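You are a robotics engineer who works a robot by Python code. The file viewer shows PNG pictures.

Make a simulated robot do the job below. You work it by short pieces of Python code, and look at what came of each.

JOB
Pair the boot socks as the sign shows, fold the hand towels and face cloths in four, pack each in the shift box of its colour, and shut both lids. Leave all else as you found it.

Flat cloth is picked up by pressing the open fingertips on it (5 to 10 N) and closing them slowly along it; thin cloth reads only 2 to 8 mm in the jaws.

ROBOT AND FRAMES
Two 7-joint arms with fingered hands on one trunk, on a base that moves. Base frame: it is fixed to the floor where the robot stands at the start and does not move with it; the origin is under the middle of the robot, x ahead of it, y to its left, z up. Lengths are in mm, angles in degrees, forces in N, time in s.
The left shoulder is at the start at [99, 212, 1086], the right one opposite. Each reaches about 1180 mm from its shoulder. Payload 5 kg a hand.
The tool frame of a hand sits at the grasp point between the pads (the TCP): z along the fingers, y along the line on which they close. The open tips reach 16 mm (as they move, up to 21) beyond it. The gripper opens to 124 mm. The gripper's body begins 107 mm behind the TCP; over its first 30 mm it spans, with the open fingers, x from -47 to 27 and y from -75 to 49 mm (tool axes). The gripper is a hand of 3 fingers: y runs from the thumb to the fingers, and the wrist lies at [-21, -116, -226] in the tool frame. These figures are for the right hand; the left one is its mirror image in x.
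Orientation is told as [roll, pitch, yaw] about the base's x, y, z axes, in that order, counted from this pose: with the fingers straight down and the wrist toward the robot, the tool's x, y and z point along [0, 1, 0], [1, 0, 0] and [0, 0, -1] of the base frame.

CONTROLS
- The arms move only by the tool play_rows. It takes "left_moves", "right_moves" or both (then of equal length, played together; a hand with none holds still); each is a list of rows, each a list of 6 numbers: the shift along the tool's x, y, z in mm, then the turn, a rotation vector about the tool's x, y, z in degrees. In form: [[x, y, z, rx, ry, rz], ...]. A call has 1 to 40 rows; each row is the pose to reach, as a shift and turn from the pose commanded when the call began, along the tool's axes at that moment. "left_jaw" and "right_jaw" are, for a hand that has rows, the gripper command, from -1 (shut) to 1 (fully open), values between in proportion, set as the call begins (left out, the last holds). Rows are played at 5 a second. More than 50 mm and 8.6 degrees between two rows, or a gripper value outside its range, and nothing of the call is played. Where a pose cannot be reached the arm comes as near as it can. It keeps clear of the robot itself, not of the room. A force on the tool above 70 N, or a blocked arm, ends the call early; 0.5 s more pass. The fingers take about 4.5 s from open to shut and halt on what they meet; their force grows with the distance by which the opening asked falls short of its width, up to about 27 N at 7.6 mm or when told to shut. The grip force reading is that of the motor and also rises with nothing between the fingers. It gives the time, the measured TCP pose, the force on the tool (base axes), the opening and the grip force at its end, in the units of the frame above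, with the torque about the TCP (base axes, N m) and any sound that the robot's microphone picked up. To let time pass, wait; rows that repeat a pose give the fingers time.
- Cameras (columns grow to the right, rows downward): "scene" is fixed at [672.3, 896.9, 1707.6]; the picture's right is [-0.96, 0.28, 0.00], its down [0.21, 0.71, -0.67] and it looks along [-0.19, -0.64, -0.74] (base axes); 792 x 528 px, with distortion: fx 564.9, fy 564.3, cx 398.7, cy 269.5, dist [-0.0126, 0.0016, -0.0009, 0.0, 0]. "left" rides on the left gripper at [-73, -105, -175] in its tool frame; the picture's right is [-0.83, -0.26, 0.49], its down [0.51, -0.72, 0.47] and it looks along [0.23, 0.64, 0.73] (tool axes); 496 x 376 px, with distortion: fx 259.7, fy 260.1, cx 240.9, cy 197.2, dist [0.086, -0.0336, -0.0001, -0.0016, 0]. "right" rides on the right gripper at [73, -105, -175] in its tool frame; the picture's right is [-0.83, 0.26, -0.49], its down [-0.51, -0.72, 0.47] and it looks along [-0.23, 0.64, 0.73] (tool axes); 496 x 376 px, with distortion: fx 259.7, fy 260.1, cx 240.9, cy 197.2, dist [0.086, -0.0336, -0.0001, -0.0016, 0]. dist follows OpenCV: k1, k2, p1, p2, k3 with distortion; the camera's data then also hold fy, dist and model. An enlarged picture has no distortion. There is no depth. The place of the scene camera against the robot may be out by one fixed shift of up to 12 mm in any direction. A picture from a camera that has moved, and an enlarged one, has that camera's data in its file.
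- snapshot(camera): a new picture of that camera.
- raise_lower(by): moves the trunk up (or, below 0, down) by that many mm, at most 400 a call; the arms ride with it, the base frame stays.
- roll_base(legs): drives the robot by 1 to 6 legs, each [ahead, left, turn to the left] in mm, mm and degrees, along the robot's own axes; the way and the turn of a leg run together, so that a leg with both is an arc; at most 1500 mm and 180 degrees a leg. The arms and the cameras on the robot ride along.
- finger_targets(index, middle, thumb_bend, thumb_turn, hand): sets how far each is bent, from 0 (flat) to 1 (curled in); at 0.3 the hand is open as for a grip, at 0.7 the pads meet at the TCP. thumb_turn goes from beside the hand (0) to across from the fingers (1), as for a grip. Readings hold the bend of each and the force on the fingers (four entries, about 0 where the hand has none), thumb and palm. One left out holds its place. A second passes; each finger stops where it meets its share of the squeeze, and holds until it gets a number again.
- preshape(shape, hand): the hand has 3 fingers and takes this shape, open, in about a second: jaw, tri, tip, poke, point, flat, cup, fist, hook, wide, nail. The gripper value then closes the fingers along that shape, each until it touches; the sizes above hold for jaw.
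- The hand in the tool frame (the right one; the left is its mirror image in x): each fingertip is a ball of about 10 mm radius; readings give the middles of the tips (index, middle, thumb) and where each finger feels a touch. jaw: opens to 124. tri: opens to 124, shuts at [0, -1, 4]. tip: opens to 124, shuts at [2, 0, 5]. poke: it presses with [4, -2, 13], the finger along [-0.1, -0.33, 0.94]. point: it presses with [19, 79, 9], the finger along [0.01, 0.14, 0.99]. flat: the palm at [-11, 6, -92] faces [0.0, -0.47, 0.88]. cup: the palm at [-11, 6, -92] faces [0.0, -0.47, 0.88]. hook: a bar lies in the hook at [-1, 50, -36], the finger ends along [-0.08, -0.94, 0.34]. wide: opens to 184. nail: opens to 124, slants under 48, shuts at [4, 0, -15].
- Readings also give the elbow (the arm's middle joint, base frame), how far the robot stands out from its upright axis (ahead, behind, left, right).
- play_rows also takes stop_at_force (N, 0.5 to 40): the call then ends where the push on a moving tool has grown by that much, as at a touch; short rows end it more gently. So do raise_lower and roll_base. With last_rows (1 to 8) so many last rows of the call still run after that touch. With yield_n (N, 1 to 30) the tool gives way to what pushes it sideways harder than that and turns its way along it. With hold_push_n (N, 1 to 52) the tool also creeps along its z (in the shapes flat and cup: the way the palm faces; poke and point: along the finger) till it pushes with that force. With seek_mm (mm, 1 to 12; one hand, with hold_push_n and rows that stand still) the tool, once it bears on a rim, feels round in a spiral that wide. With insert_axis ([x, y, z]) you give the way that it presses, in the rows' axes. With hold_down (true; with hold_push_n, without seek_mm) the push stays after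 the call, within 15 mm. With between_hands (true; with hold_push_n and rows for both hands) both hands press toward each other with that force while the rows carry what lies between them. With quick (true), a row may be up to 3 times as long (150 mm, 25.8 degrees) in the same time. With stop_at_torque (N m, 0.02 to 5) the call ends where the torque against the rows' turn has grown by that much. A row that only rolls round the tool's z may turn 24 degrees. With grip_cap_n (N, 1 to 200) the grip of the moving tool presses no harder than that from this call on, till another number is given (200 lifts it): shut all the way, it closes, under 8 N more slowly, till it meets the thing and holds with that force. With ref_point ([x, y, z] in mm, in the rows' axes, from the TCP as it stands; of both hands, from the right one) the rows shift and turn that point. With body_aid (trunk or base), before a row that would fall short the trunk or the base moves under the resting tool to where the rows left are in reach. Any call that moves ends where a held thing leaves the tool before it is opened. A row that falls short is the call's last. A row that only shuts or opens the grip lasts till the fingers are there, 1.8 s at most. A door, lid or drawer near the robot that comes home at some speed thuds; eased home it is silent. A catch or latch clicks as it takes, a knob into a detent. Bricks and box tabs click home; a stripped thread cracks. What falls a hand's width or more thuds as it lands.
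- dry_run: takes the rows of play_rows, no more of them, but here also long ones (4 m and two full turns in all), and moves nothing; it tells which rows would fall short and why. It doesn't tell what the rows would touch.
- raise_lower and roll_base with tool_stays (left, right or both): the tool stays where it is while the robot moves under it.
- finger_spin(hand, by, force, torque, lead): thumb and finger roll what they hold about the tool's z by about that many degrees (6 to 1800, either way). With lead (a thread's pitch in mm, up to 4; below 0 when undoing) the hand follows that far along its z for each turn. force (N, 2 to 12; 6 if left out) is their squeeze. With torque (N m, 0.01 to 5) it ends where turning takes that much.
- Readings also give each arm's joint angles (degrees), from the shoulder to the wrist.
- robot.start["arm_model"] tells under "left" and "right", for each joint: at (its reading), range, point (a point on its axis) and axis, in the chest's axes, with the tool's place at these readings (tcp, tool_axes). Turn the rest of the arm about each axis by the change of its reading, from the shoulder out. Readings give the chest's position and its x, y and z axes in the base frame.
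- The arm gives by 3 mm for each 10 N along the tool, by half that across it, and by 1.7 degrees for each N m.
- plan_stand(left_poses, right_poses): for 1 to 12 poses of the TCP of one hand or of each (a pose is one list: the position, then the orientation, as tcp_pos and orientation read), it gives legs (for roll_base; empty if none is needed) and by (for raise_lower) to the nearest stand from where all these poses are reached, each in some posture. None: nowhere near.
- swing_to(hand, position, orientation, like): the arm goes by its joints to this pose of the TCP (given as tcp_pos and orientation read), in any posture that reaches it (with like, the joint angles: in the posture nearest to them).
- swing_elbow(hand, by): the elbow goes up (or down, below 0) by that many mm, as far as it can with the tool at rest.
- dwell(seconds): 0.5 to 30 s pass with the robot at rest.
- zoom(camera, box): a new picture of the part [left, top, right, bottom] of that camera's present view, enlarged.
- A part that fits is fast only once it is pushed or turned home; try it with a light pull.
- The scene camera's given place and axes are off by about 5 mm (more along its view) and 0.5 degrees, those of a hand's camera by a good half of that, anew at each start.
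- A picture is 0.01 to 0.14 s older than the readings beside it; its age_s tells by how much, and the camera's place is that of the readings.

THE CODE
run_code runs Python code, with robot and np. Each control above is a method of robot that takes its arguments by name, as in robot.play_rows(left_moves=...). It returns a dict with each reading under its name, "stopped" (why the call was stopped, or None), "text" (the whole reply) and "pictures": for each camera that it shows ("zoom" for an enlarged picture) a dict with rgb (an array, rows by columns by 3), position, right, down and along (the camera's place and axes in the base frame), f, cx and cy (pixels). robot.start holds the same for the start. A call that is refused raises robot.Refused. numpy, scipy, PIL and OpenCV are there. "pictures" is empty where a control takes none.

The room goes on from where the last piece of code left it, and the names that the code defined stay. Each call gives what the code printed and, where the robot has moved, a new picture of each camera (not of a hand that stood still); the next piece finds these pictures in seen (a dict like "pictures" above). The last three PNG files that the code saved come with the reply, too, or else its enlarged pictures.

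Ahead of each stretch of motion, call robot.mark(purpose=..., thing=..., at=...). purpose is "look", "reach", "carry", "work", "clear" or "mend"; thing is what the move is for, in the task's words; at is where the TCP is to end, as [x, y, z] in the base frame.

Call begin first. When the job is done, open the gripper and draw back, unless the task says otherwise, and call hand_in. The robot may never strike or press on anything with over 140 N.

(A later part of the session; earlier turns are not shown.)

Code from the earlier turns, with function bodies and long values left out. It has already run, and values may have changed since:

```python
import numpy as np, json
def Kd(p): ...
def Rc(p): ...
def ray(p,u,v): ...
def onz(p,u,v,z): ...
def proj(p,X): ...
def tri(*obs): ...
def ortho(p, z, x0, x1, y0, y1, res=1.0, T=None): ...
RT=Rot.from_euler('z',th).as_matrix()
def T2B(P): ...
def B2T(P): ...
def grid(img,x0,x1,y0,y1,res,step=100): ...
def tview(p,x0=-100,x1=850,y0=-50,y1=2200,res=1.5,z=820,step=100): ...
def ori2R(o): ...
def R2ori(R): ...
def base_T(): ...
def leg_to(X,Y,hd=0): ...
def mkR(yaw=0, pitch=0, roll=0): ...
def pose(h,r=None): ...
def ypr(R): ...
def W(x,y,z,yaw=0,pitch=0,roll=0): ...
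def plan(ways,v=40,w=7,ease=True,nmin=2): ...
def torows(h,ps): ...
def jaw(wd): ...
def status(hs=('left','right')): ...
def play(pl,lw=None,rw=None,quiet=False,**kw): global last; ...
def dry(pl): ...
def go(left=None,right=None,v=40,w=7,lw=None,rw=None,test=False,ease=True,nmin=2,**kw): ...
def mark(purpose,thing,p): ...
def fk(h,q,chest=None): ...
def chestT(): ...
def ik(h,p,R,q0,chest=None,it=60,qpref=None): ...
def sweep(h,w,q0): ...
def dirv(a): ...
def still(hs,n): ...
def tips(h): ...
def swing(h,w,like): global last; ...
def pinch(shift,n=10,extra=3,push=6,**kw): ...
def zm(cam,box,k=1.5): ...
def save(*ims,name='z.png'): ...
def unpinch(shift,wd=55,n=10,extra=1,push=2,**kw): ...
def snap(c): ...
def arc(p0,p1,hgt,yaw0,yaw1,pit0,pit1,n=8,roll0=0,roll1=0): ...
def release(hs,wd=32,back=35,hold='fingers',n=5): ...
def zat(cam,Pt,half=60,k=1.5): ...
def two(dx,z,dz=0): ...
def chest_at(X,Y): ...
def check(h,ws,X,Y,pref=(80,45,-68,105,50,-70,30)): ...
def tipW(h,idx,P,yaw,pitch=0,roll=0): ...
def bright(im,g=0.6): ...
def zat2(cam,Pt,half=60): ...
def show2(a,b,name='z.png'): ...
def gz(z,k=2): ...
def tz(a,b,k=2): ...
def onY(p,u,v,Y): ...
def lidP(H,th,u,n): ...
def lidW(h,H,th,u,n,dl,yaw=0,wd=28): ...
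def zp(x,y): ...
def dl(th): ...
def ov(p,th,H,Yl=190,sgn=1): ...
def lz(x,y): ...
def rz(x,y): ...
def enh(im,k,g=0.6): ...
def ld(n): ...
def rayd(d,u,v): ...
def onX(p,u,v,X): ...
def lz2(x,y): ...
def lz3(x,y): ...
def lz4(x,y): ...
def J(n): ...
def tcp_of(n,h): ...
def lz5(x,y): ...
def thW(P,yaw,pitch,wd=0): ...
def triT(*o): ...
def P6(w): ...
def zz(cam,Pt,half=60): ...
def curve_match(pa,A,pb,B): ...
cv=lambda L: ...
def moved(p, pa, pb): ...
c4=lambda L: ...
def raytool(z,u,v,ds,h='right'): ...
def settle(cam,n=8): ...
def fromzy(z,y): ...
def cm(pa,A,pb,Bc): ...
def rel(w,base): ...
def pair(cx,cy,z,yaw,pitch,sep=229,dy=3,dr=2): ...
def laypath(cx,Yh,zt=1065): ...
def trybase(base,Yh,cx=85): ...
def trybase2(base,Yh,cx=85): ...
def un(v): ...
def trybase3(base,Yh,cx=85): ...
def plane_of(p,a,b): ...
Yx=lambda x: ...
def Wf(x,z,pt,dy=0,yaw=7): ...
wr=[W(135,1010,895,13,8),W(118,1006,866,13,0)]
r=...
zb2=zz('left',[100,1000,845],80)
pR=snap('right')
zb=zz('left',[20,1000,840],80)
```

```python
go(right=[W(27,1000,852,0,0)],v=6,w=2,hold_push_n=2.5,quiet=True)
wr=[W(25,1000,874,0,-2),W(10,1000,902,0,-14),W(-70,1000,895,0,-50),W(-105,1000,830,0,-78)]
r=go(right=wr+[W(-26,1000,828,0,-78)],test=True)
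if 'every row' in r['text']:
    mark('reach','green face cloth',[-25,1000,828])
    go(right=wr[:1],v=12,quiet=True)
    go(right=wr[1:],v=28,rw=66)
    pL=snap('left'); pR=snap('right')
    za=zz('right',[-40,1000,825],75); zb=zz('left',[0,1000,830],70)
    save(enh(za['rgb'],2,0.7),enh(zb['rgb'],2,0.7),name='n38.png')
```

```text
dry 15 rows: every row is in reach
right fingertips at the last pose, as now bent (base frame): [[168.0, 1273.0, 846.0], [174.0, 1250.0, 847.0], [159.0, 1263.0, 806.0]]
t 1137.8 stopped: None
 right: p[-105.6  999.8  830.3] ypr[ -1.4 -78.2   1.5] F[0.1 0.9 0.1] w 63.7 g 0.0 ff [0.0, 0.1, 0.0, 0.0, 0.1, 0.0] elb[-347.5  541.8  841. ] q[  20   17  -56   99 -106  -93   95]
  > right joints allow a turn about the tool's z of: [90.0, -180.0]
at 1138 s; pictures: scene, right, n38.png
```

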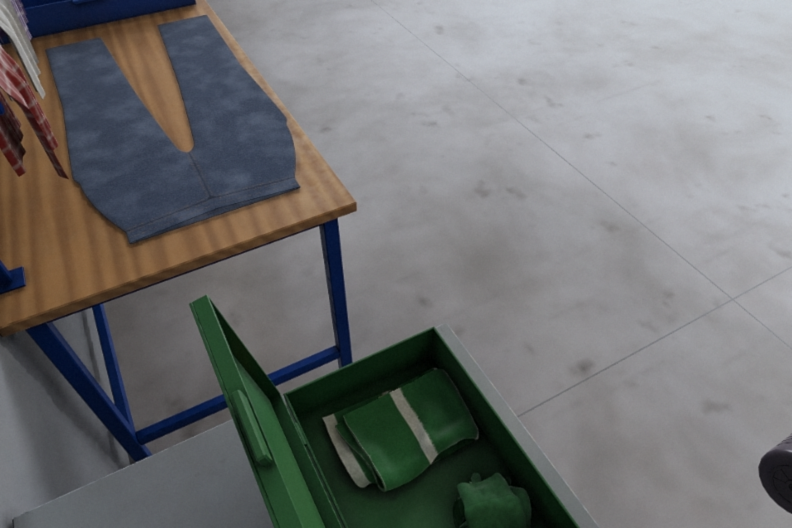

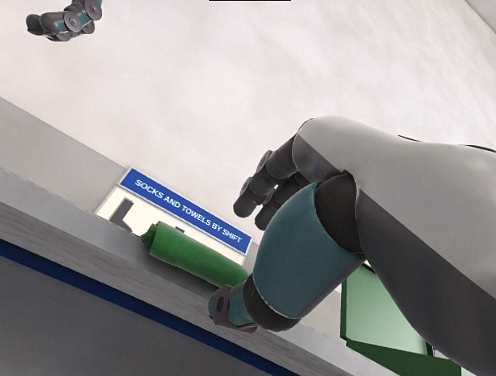

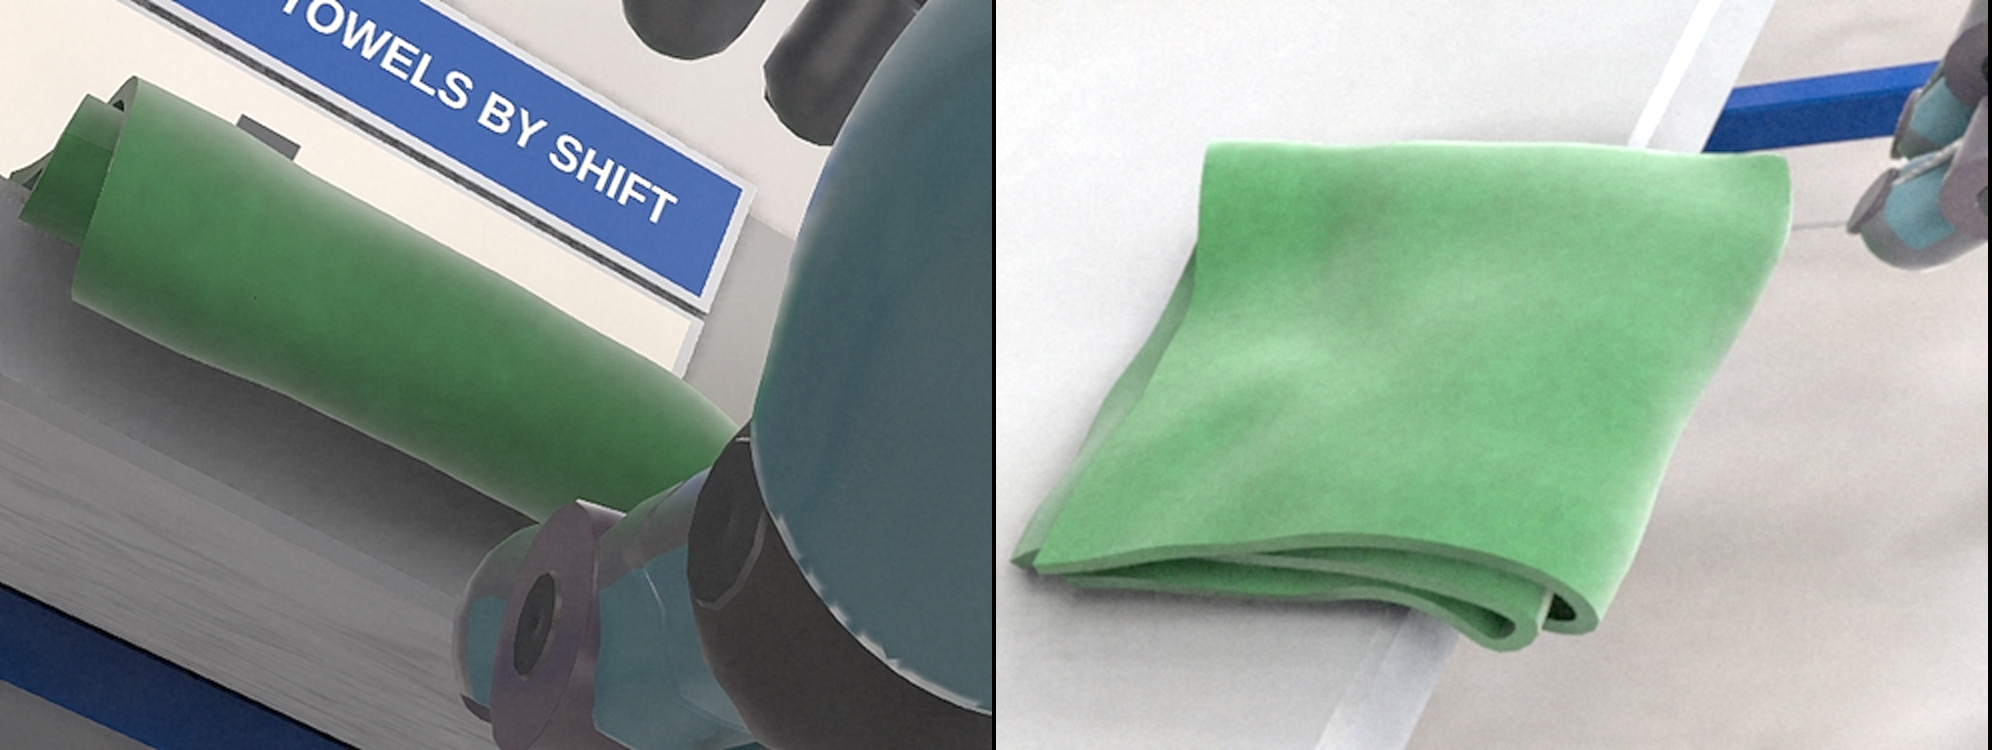

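```python
for nm,uv in [('low',(400,455)),('low',(520,512)),('top',(520,282)),('top',(650,360))]:
    o,r_=ray(za,uv[0]/2,uv[1]/2); o=B2T(o); r_=RT.T@r_; print(nm,[(o+r_*(X-o[0])/r_[0]).round(1) for X in (-35,-10)])
print('spine end',triT((za,40,135),(zb,(1604-996)/2,615/2)))
p,R=pose('right')
go(right=[W(-62,1000,826,0,-78)],v=18,quiet=True)
go(right=[W(-26,1000,826,0,-78)],v=6,stop_at_force=3)
print(tips('right'))
za=zz('right',[-30,1000,825],75); zb=zz('left',[-10,1000,830],60)
save(enh(za['rgb'],2,0.7),enh(zb['rgb'],2,0.7),name='n39.png')
```

```text
low [array([ -35. , 1007.2,  809.9]), array([ -10. , 1000.9,  814.2])]
low [array([-35. , 986.3, 810.3]), array([-10. , 978. , 814.6])]
top [array([ -35. , 1000.9,  841.9]), array([-10. , 994. , 849.2])]
top [array([-35. , 975.5, 840.6]), array([-10. , 966.3, 847.8])]
spine end (array([ -38.1, 1059.1,  814.7]), [3.4, 3.4])
t 1141.0 stopped: None
 right: p[ -25.7 1000.   826.1] ypr[  0.3 -77.8  -0.7] F[-0.2  0.1  0. ] w 63.7 g 0.1 ff [0.0, 0.0, 0.1, 0.1, 0.0, 0.0] elb[-308.2  547.3  849.1] q[  24   19  -52   96 -100  -90   98]
  > right joints allow a turn about the tool's z of: [90.0, -190.0]
[[ -11.7 1008.8  866.2]
 [ -12.3  983.9  865.7]
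 [ -30.6  999.7  781.7]]
at 1141 s; pictures: scene, right, n39.png
```

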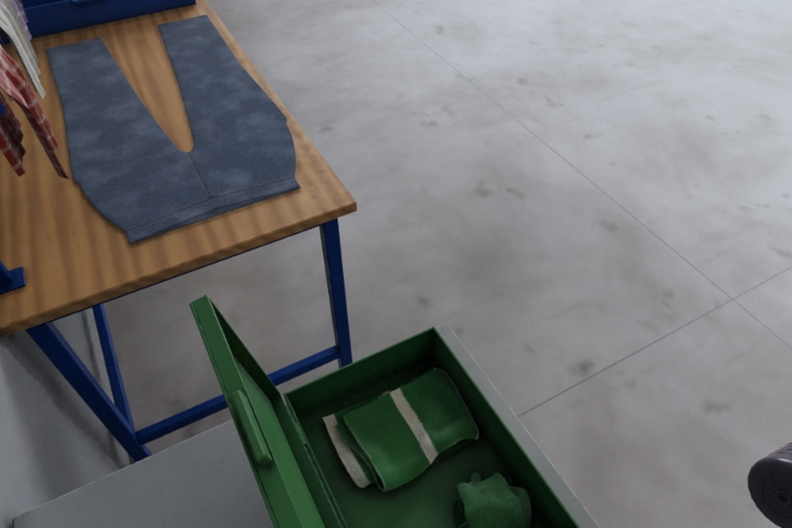

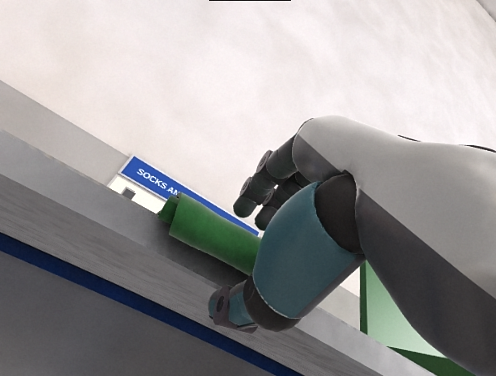

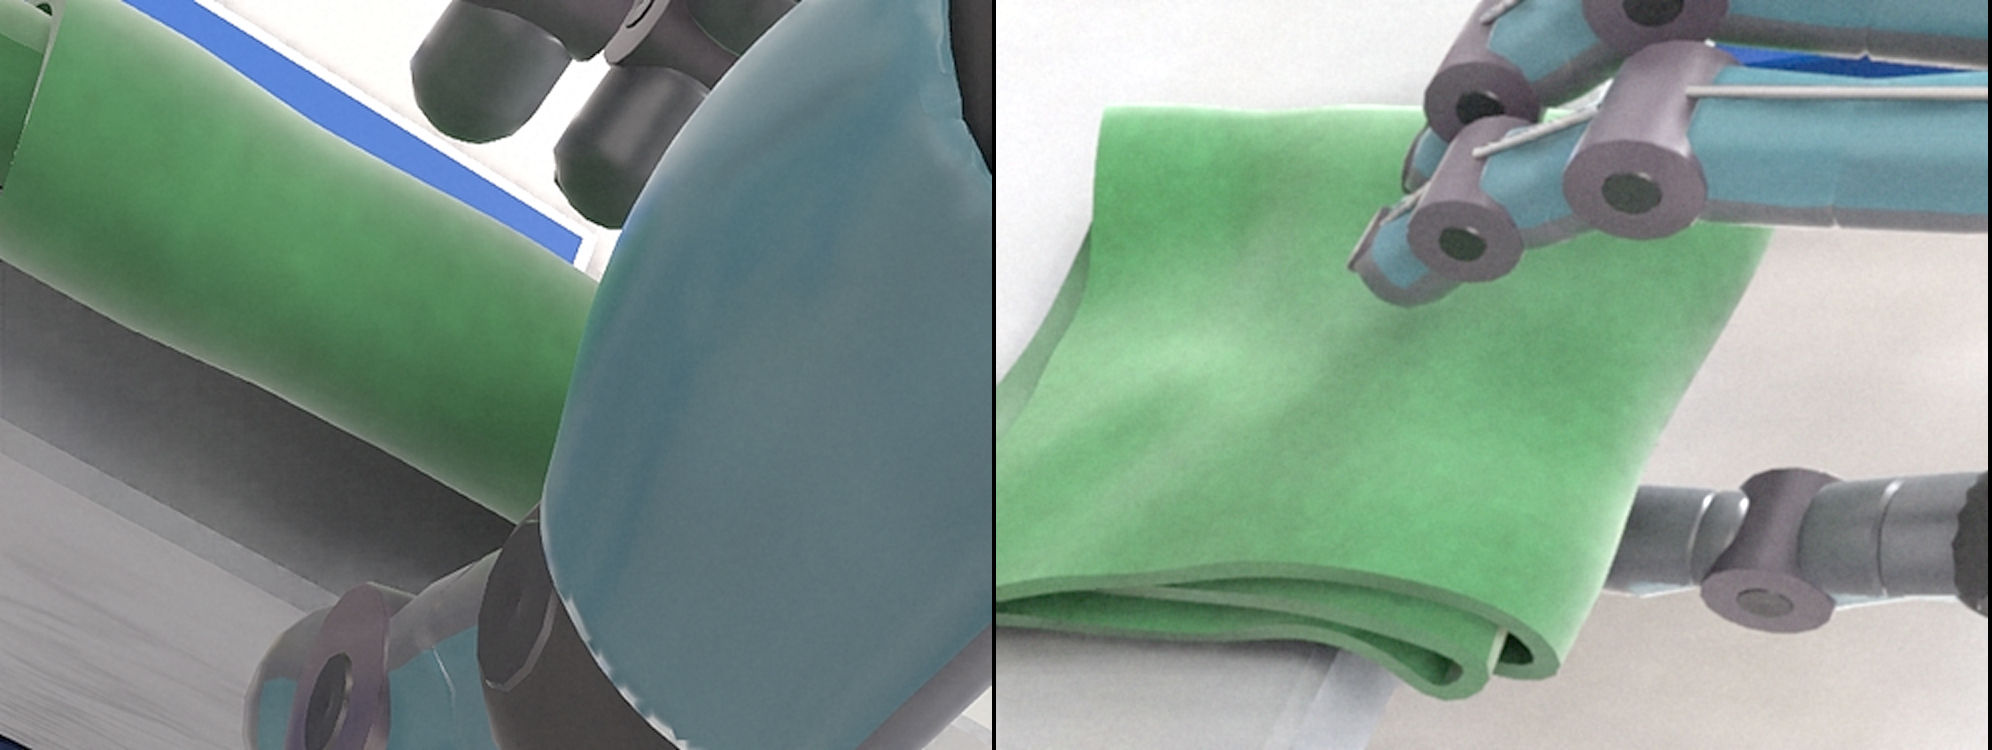

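```python
p,R=pose('right'); R=mkR(0,-78,0)
pl={'right':[(p+np.array([2.5*min(1,(i+1)/2),0,7*min(1,max(0,i-1)/7)]),R) for i in range(13)]}
play(pl,rw=0)
za=zz('right',[-30,1000,832],75); zb=zz('left',[0,1000,830],70)
save(enh(za['rgb'],2,0.7),enh(zb['rgb'],2,0.7),name='n40.png'); print(tips('right'))
pS=snap('scene'); zs=robot.zoom(camera='scene',box=[270,310,600,528])['pictures']['zoom']
save(tview(pS,20,380,30,480,0.6,z=826,step=50),enh(zs['rgb'],1.5,0.6),name='n41.png')
```

```text
t 1144.1 stopped: None
 right: p[ -23.7 1000.4  834.1] ypr[ -1.5 -78.2   1.6] F[0.4 0.1 4.8] w 1.3 g 27.1 ff [0.1, 0.0, 0.0, 0.0, 0.0, 0.0] elb[-305.7  545.6  850. ] q[  24   20  -52   97 -100  -89   98]
  > left_mean force: [0.76, 0.31, -0.16]
  > right_mean force: [0.21, 0.29, 2.17]
  > right joints allow a turn about the tool's z of: [90.0, -190.0]
[[ -14.9 1009.2  845.8]
 [ -15.5  984.7  843.6]
 [ -22.1 1000.   820.2]]
at 1144 s; pictures: scene, right, n40.png, n41.png
```

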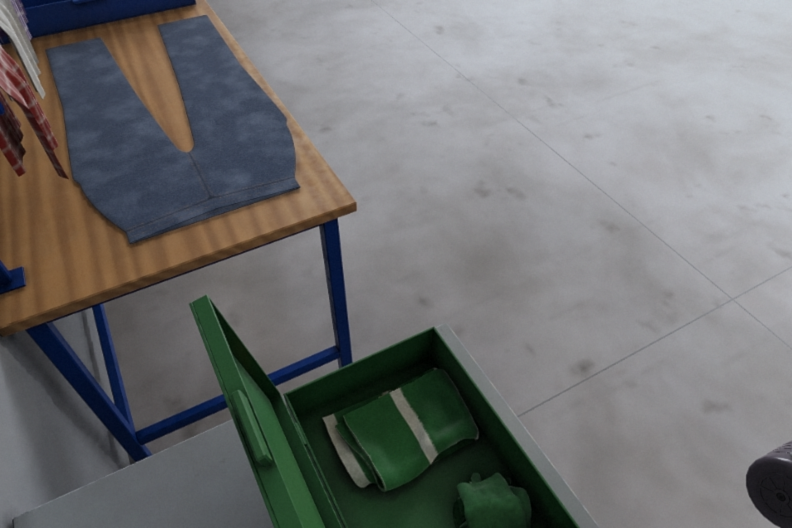

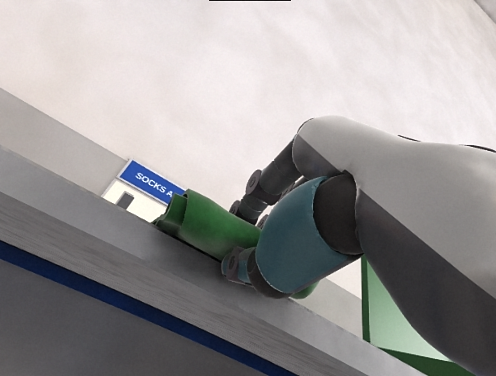

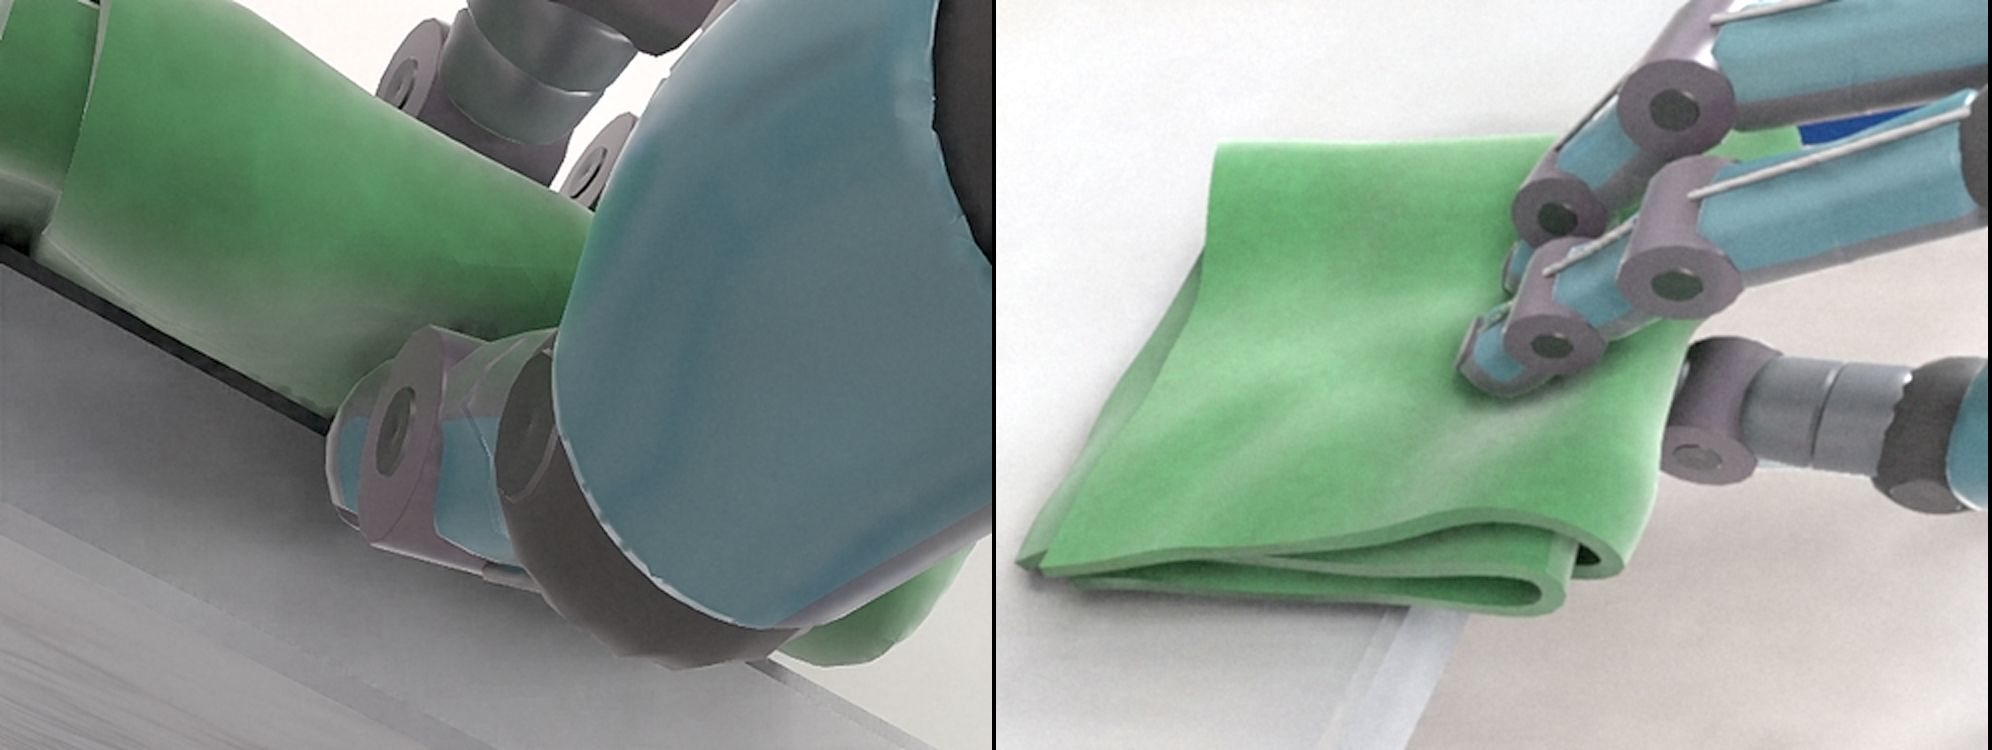

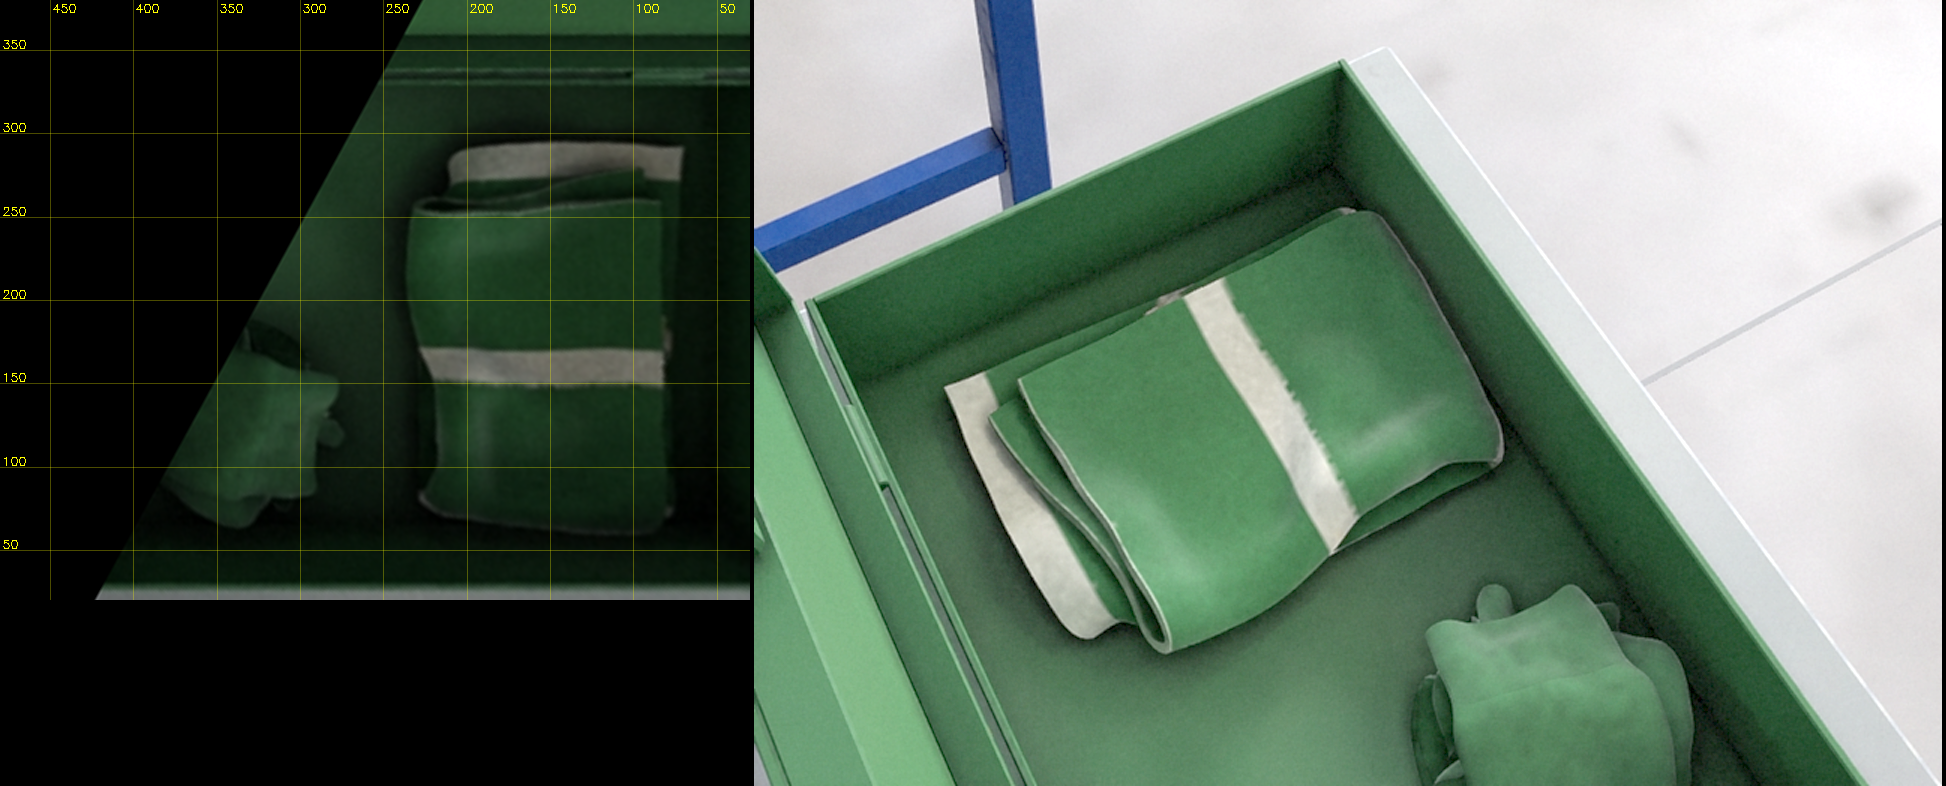

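```python
def fromrel(fw,lf,z,yaw,pt,roll=0):
    (bx,by),bh=base_T(); a=np.radians(bh)
    return W(bx+fw*np.cos(a)-lf*np.sin(a),by+fw*np.sin(a)+lf*np.cos(a),z,yaw+bh,pt,roll)
Hg=(341,248,918)
def boxpath(): return [W(262,575,1000,90,-35),W(262,470,978,90,-32),W(262,400,945,90,-30),W(262,350,900,90,-28),W(262,316,860,90,-28),W(262,290,930,90,-20),W(240,280,1050,60,-10)]
def lidpath(): return [W(300,248,1270,0,0)]+[lidW('right',Hg,th,292,-10,0) for th in (100,80,60,40,20,8)]+[W(-40,248,935,0,-80),W(-60,248,1050,0,-50)]
for base in [(-520,560,0),(-530,480,0),(-540,420,0),(-560,560,-10)]:
    Rr=[W(-30,1000,900,0,-60),W(0,1000,1030,60,-35)]+[rel(x,base) for x in boxpath()+lidpath()]
    L=[fromrel(600,300,1040,-40,-15),fromrel(450,420,1060,-10,-20)]; L+=[L[-1]]*(len(Rr)-2)
    try:
        r=robot.dry_run(left_moves=torows('left',L),right_moves=torows('right',Rr))
        print(base,[l[:300] for l in r['text'].split('\n') if 'fingertips' not in l][:6])
    except Exception as e: print(base,e)
```

```text
(-520, 560, 0) ['left hand would fall short: row 2, 3, 4, 5, 6, 7, 8, 9, 10, 11, 12, 13, 14, 15, 16, 17, 18 (row 2: joint 4 at its end (1 is at the shoulder); short by 9.0 mm and 2.0 degrees; the last pose is in reach with the trunk moved by 50.0 mm; with body_aid the robot looks for a place from which the rows are ', 'right hand would fall short: row 18 (row 18: joint 4 at its end (1 is at the shoulder); short by 45.0 mm and 12.0 degrees; no clear posture reaches the last pose from here; it does with the base -71.0 mm ahead and 71.0 to the left; it does with the tool turned by [13.0, 14.0, 23.0] degrees about the']
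(-530, 480, 0) ['left hand would fall short: row 2, 3, 4, 5, 6, 7, 8, 9, 10, 11, 12, 13, 14, 15, 16, 17, 18 (row 2: joint 4 at its end (1 is at the shoulder); short by 9.0 mm and 2.0 degrees; the last pose is in reach with the trunk moved by 50.0 mm; with body_aid the robot looks for a place from which the rows are ', 'right hand would fall short: row 18 (row 18: joint 4 at its end (1 is at the shoulder); short by 52.0 mm and 14.0 degrees; no clear posture reaches the last pose from here; it does with the base 0.0 mm ahead and 200.0 to the left; it does with the tool turned by [25.0, -4.0, 16.0] degrees about the ']
(-540, 420, 0) ['left hand would fall short: row 2, 3, 4, 5, 6, 7, 8, 9, 10, 11, 12, 13, 14, 15, 16, 17, 18 (row 2: joint 4 at its end (1 is at the shoulder); short by 9.0 mm and 2.0 degrees; the last pose is in reach with the trunk moved by 50.0 mm; with body_aid the robot looks for a place from which the rows are ', 'right hand would fall short: row 18 (row 18: joint 4 at its end (1 is at the shoulder); short by 50.0 mm and 13.0 degrees; no clear posture reaches the last pose from here; it does with the base -141.0 mm ahead and 141.0 to the left; it does with the tool turned by [25.0, -4.0, 16.0] degrees about t']
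(-560, 560, -10) ['left hand would fall short: row 2, 3, 4, 5, 6, 7, 8, 9, 10, 11, 12, 13, 14, 15, 16, 17, 18 (row 2: joint 4 at its end (1 is at the shoulder); short by 9.0 mm and 2.0 degrees; the last pose is in reach with the trunk moved by 50.0 mm; with body_aid the robot looks for a place from which the rows are ', 'right hand would fall short: row 18 (row 18: joint 4 at its end (1 is at the shoulder); short by 19.0 mm and 5.0 degrees; the last pose is in reach with the trunk moved by 50.0 mm; with body_aid the robot looks for a place from which the rows are in reach)']
at 1144 s; pictures: scene
```

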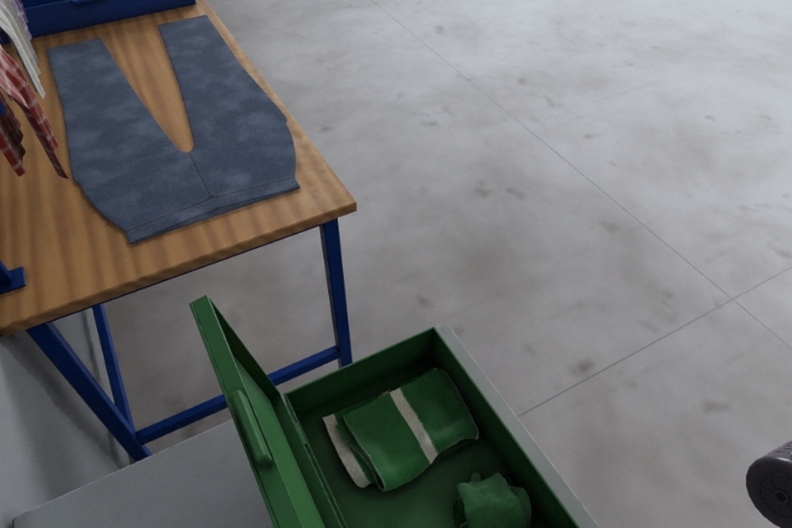

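```python
wr=[W(-28,1000,848,0,-76),W(-28,1002,905,3,-62),W(-15,1015,975,20,-45)]
r=go(right=wr,test=True)
if 'every row' in r['text']:
    mark('carry','green face cloth',[262,316,860])
    go(right=wr,v=18,w=5,rw=0)
    pL=snap('left'); pR=snap('right')
    za=zz('right',[20,1030,930],100); zb=zz('left',[10,1030,930],90)
    save(enh(za['rgb'],2,0.7),enh(zb['rgb'],2,0.7),name='n42.png')
```

```text
dry 8 rows: every row is in reach
right fingertips at the last pose, as now bent (base frame): [[174.0, 1297.0, 978.0], [188.0, 1273.0, 977.0], [163.0, 1277.0, 962.0]]
t 1146.9 stopped: None
 right: p[ -15.4 1015.2  973.9] ypr[ 20.5 -44.9  -0.5] F[ 0.1 -0.2 -0.6] w 0.0 g 27.2 ff [0.1, 0.0, 0.1, 0.0, 0.1, 0.0] elb[-248.7  505.6  877.1] q[ 27  28 -40 134 -45 -76  59]
  > right joints allow a turn about the tool's z of: [120.0, -320.0]
at 1147 s; pictures: scene, right, n42.png
```

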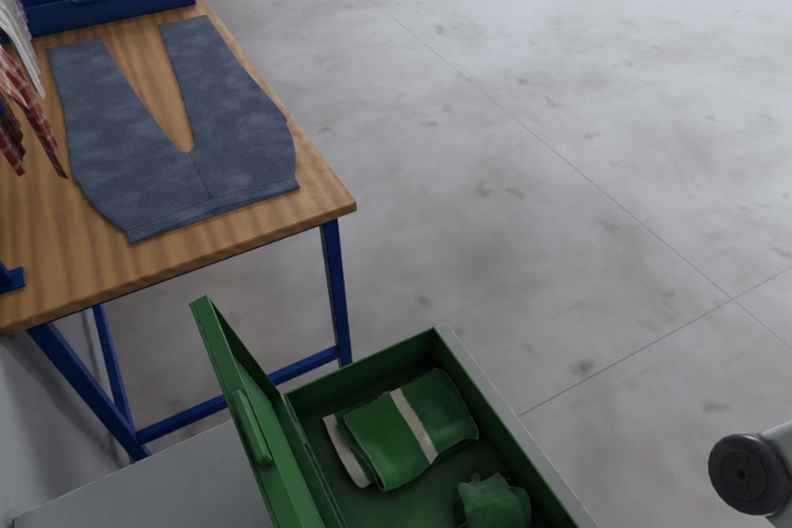

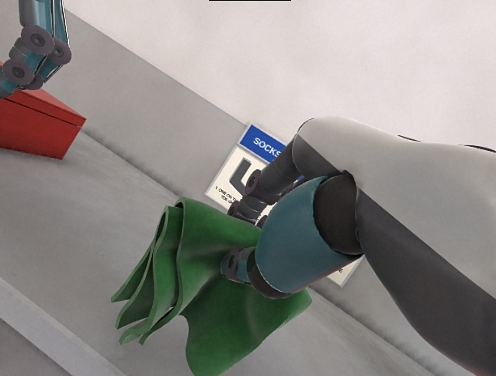

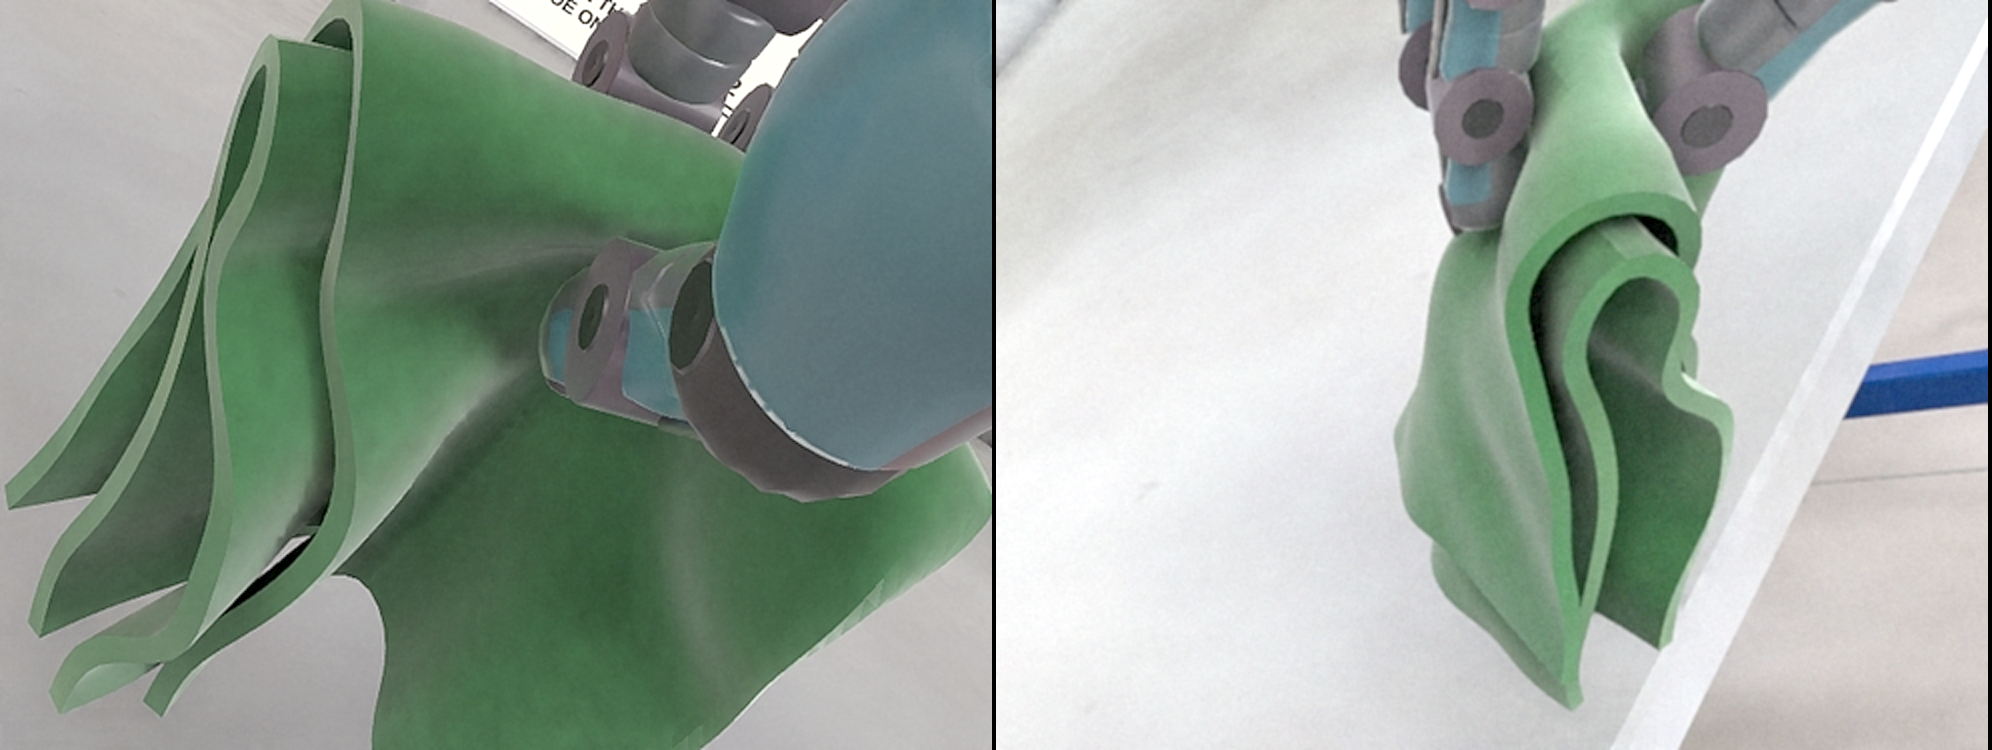

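```python
last=robot.swing_elbow(hand='right',by=280); status(['right'])
wr=[W(10,1120,1020,70,-38),fromrel(805,70,1030,90,-35)]
wl=[fromrel(620,300,1005,-45,-14),fromrel(520,440,1020,-15,-18)]
r=go(left=wl,right=wr,v=30,test=True)
if 'every row' in r['text']:
    go(left=wl,right=wr,v=30,rw=0)
```

```text
t 1150.8 stopped: None
 right: p[ -14.8 1014.7  973.5] ypr[ 20.3 -45.   -0.4] F[-0.  -0.1 -0.7] w 0.0 g 27.2 ff [0.1, 0.0, 0.0, 0.0, 0.1, 0.0] elb[  25.7  571.2 1159.1] q[  88   44 -108  134  -22 -109  105]
dry 18 rows: every row is in reach
left fingertips at the last pose, as now bent (base frame): [[-286.0, 1609.0, 1026.0], [-299.0, 1628.0, 1026.0], [-346.0, 1580.0, 1005.0]]
right fingertips at the last pose, as now bent (base frame): [[130.0, 1558.0, 1032.0], [149.0, 1578.0, 1031.0], [153.0, 1553.0, 1019.0]]
t 1155.0 stopped: None
 left: p[-422.9 1428.6 1020.4] ypr[ 20.2 -17.9  -0.2] F[ 0.5  0.1 -0.3] w 46.5 g 0.1 ff [0.0, 0.0, 0.1, 0.0, 0.0, 0.0] elb[-1027.1  1290.8  1260.1] q[ 125  108 -118  133   58  -30   24]
 right: p[  23.6 1291.  1030.8] ypr[125.1 -35.3   0.1] F[-1.1  0.3 -0.3] w 0.0 g 27.1 ff [0.0, 0.0, 0.1, 0.0, 0.1, 0.0] elb[  40.8  703.8 1230.1] q[101  30 -93  71 -20  47  92]
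  > left joints allow a turn about the tool's z of: [10.0, -130.0]
  > right joints allow a turn about the tool's z of: [240.0, -360.0]
at 1155 s; pictures: scene, right, left
```

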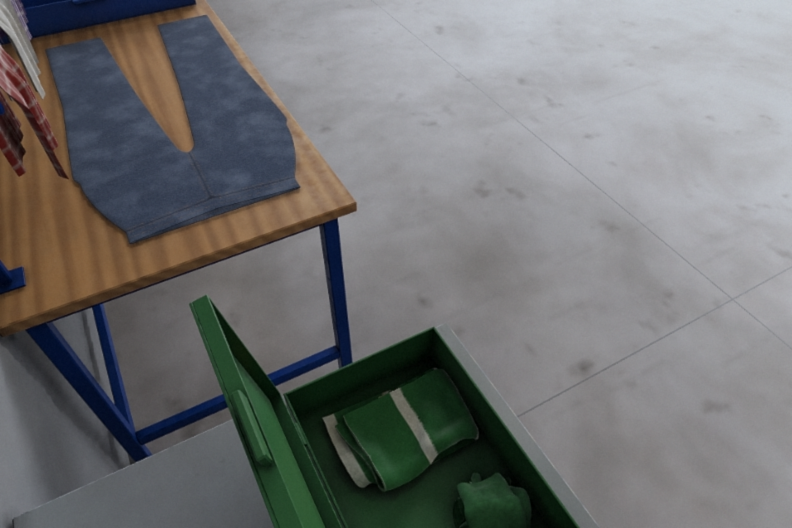

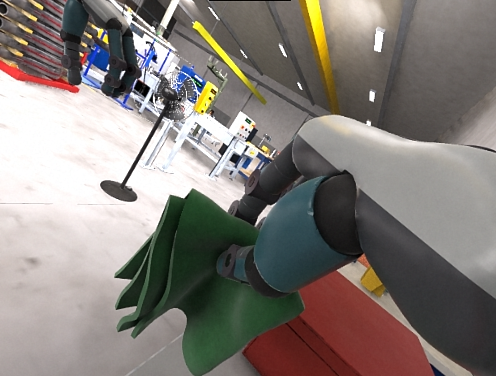

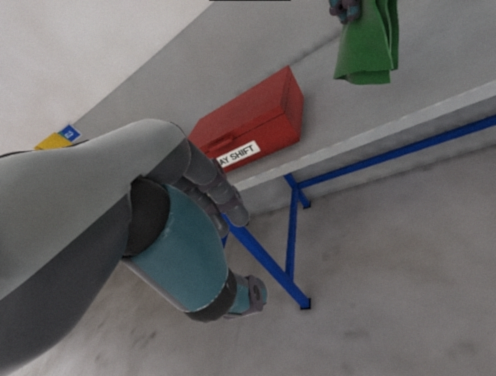

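```python
last=robot.roll_base(legs=[leg_to(-555,540,0)]); status(); print(base_T())
pL=snap('left'); pR=snap('right'); pS=snap('scene')
za=zz('right',pose('right')[0]+[0,10,-50],100)
save(enh(za['rgb'],2,0.7),enh(pL['rgb'],2,0.7),name='n43.png')
r=go(right=boxpath()[:5],v=12,test=True)
```

```text
t 1158.5 stopped: None
 left: p[ -29.5  977.1 1019.5] ypr[-15.8 -17.9  -0.2] F[ 0.2  0.1 -0.5] w 46.5 g 0.0 ff [0.1, 0.0, 0.0, 0.0, 0.0, 0.0] elb[-598.9 1220.9 1259.9] q[ 125  108 -118  133   58  -30   24]
 right: p[ 249.8  603.  1030.3] ypr[ 89.  -35.2   0. ] F[-0.7  0.9  0.4] w 0.0 g 27.0 ff [0.1, 0.1, 0.0, 0.0, 0.0, 0.1] elb[ -82.6  117.4 1230. ] q[101  30 -93  71 -20  47  92]
(array([-551.8,  545.2]), -0.75)
dry 31 rows: every row is in reach
right fingertips at the last pose, as now bent (base frame): [[575.0, 666.0, 861.0], [603.0, 669.0, 859.0], [590.0, 647.0, 850.0]]
at 1159 s; pictures: scene, right, left, n43.png
```

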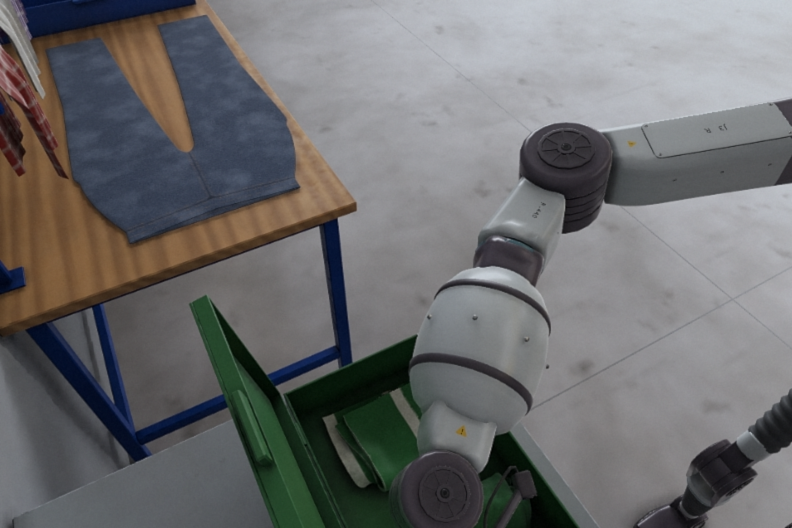

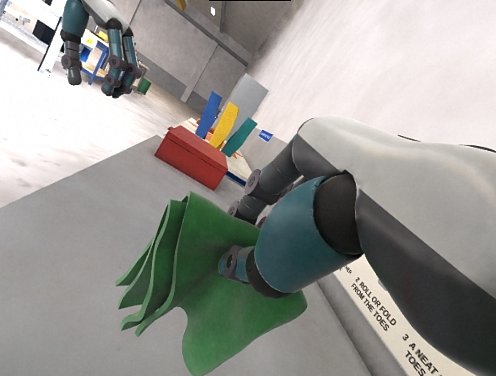

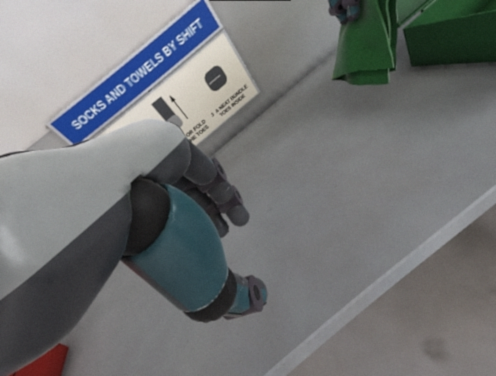

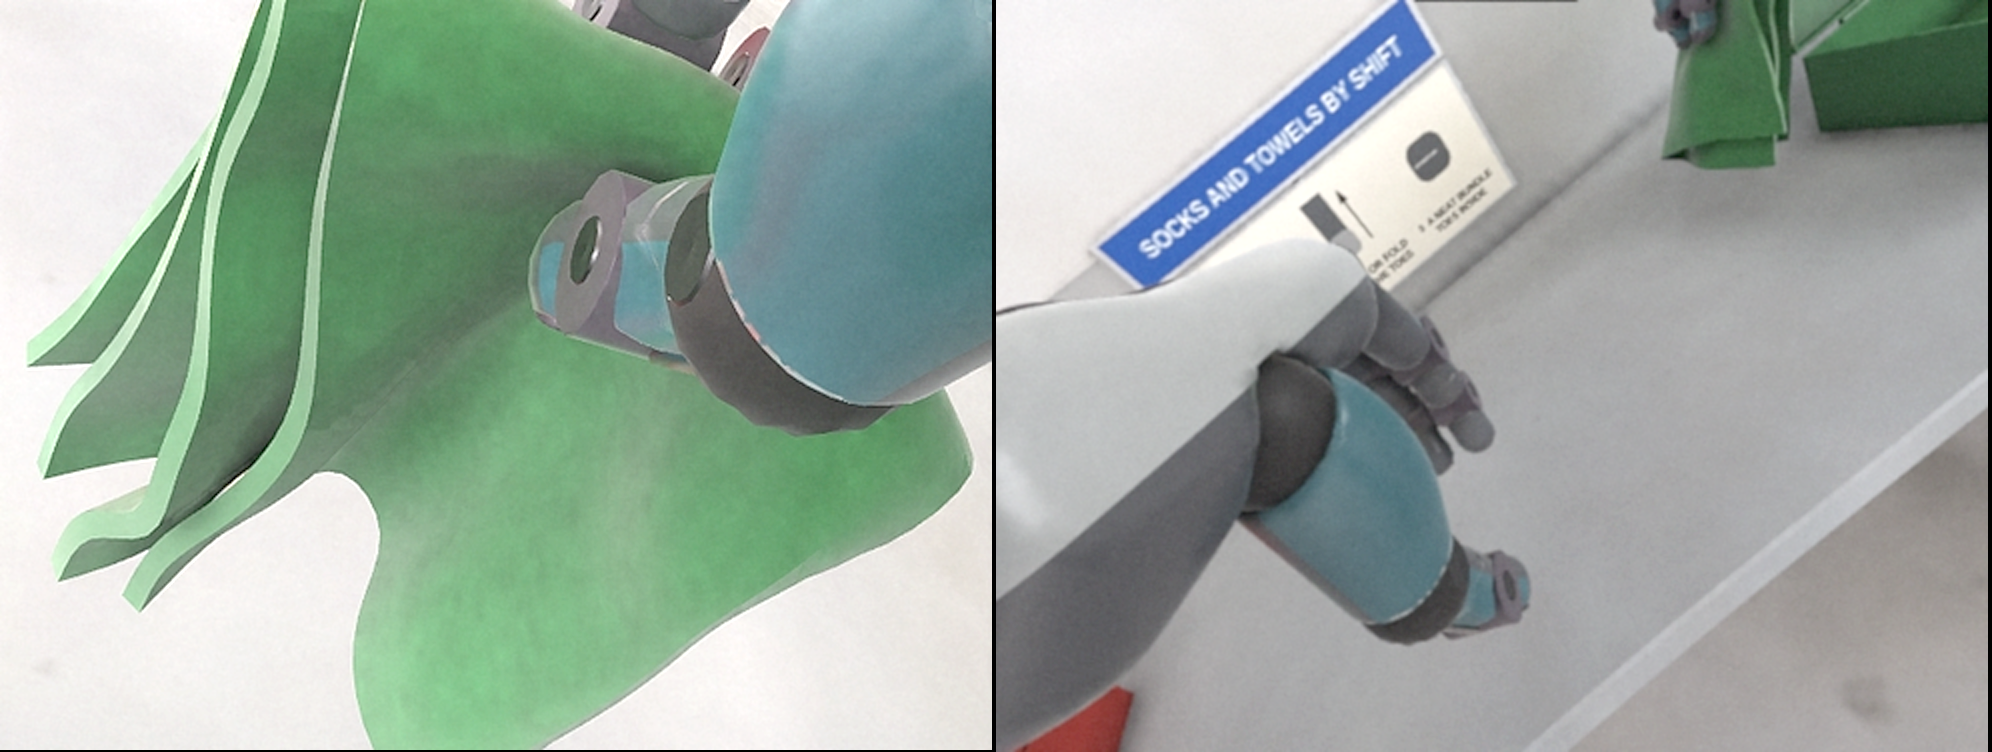

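```python
wr=[W(260,560,995,90,-35),W(261,470,974,90,-33),W(261,405,945,90,-31),W(261,362,908,90,-29)]
r=go(right=wr,v=12,test=True)
if 'every row' in r['text']:
    go(right=wr,v=12,rw=0)
    pR=snap('right')
    save(enh(pR['rgb'],2,0.6),name='n44.png')
```

```text
dry 25 rows: every row is in reach
right fingertips at the last pose, as now bent (base frame): [[564.0, 711.0, 909.0], [592.0, 714.0, 907.0], [579.0, 692.0, 898.0]]
t 1164.5 stopped: None
 right: p[261.  360.6 907.9] ypr[ 90.1 -29.2   0.2] F[-0.9  0.7  0. ] w 0.0 g 26.9 ff [0.0, 0.0, 0.0, 0.0, 0.1, 0.0] elb[-127.1   60.8 1190.9] q[ 94  38 -94  55 -22  68  79]
  > right joints allow a turn about the tool's z of: [80.0, -270.0]
at 1164 s; pictures: scene, right, n44.png
```

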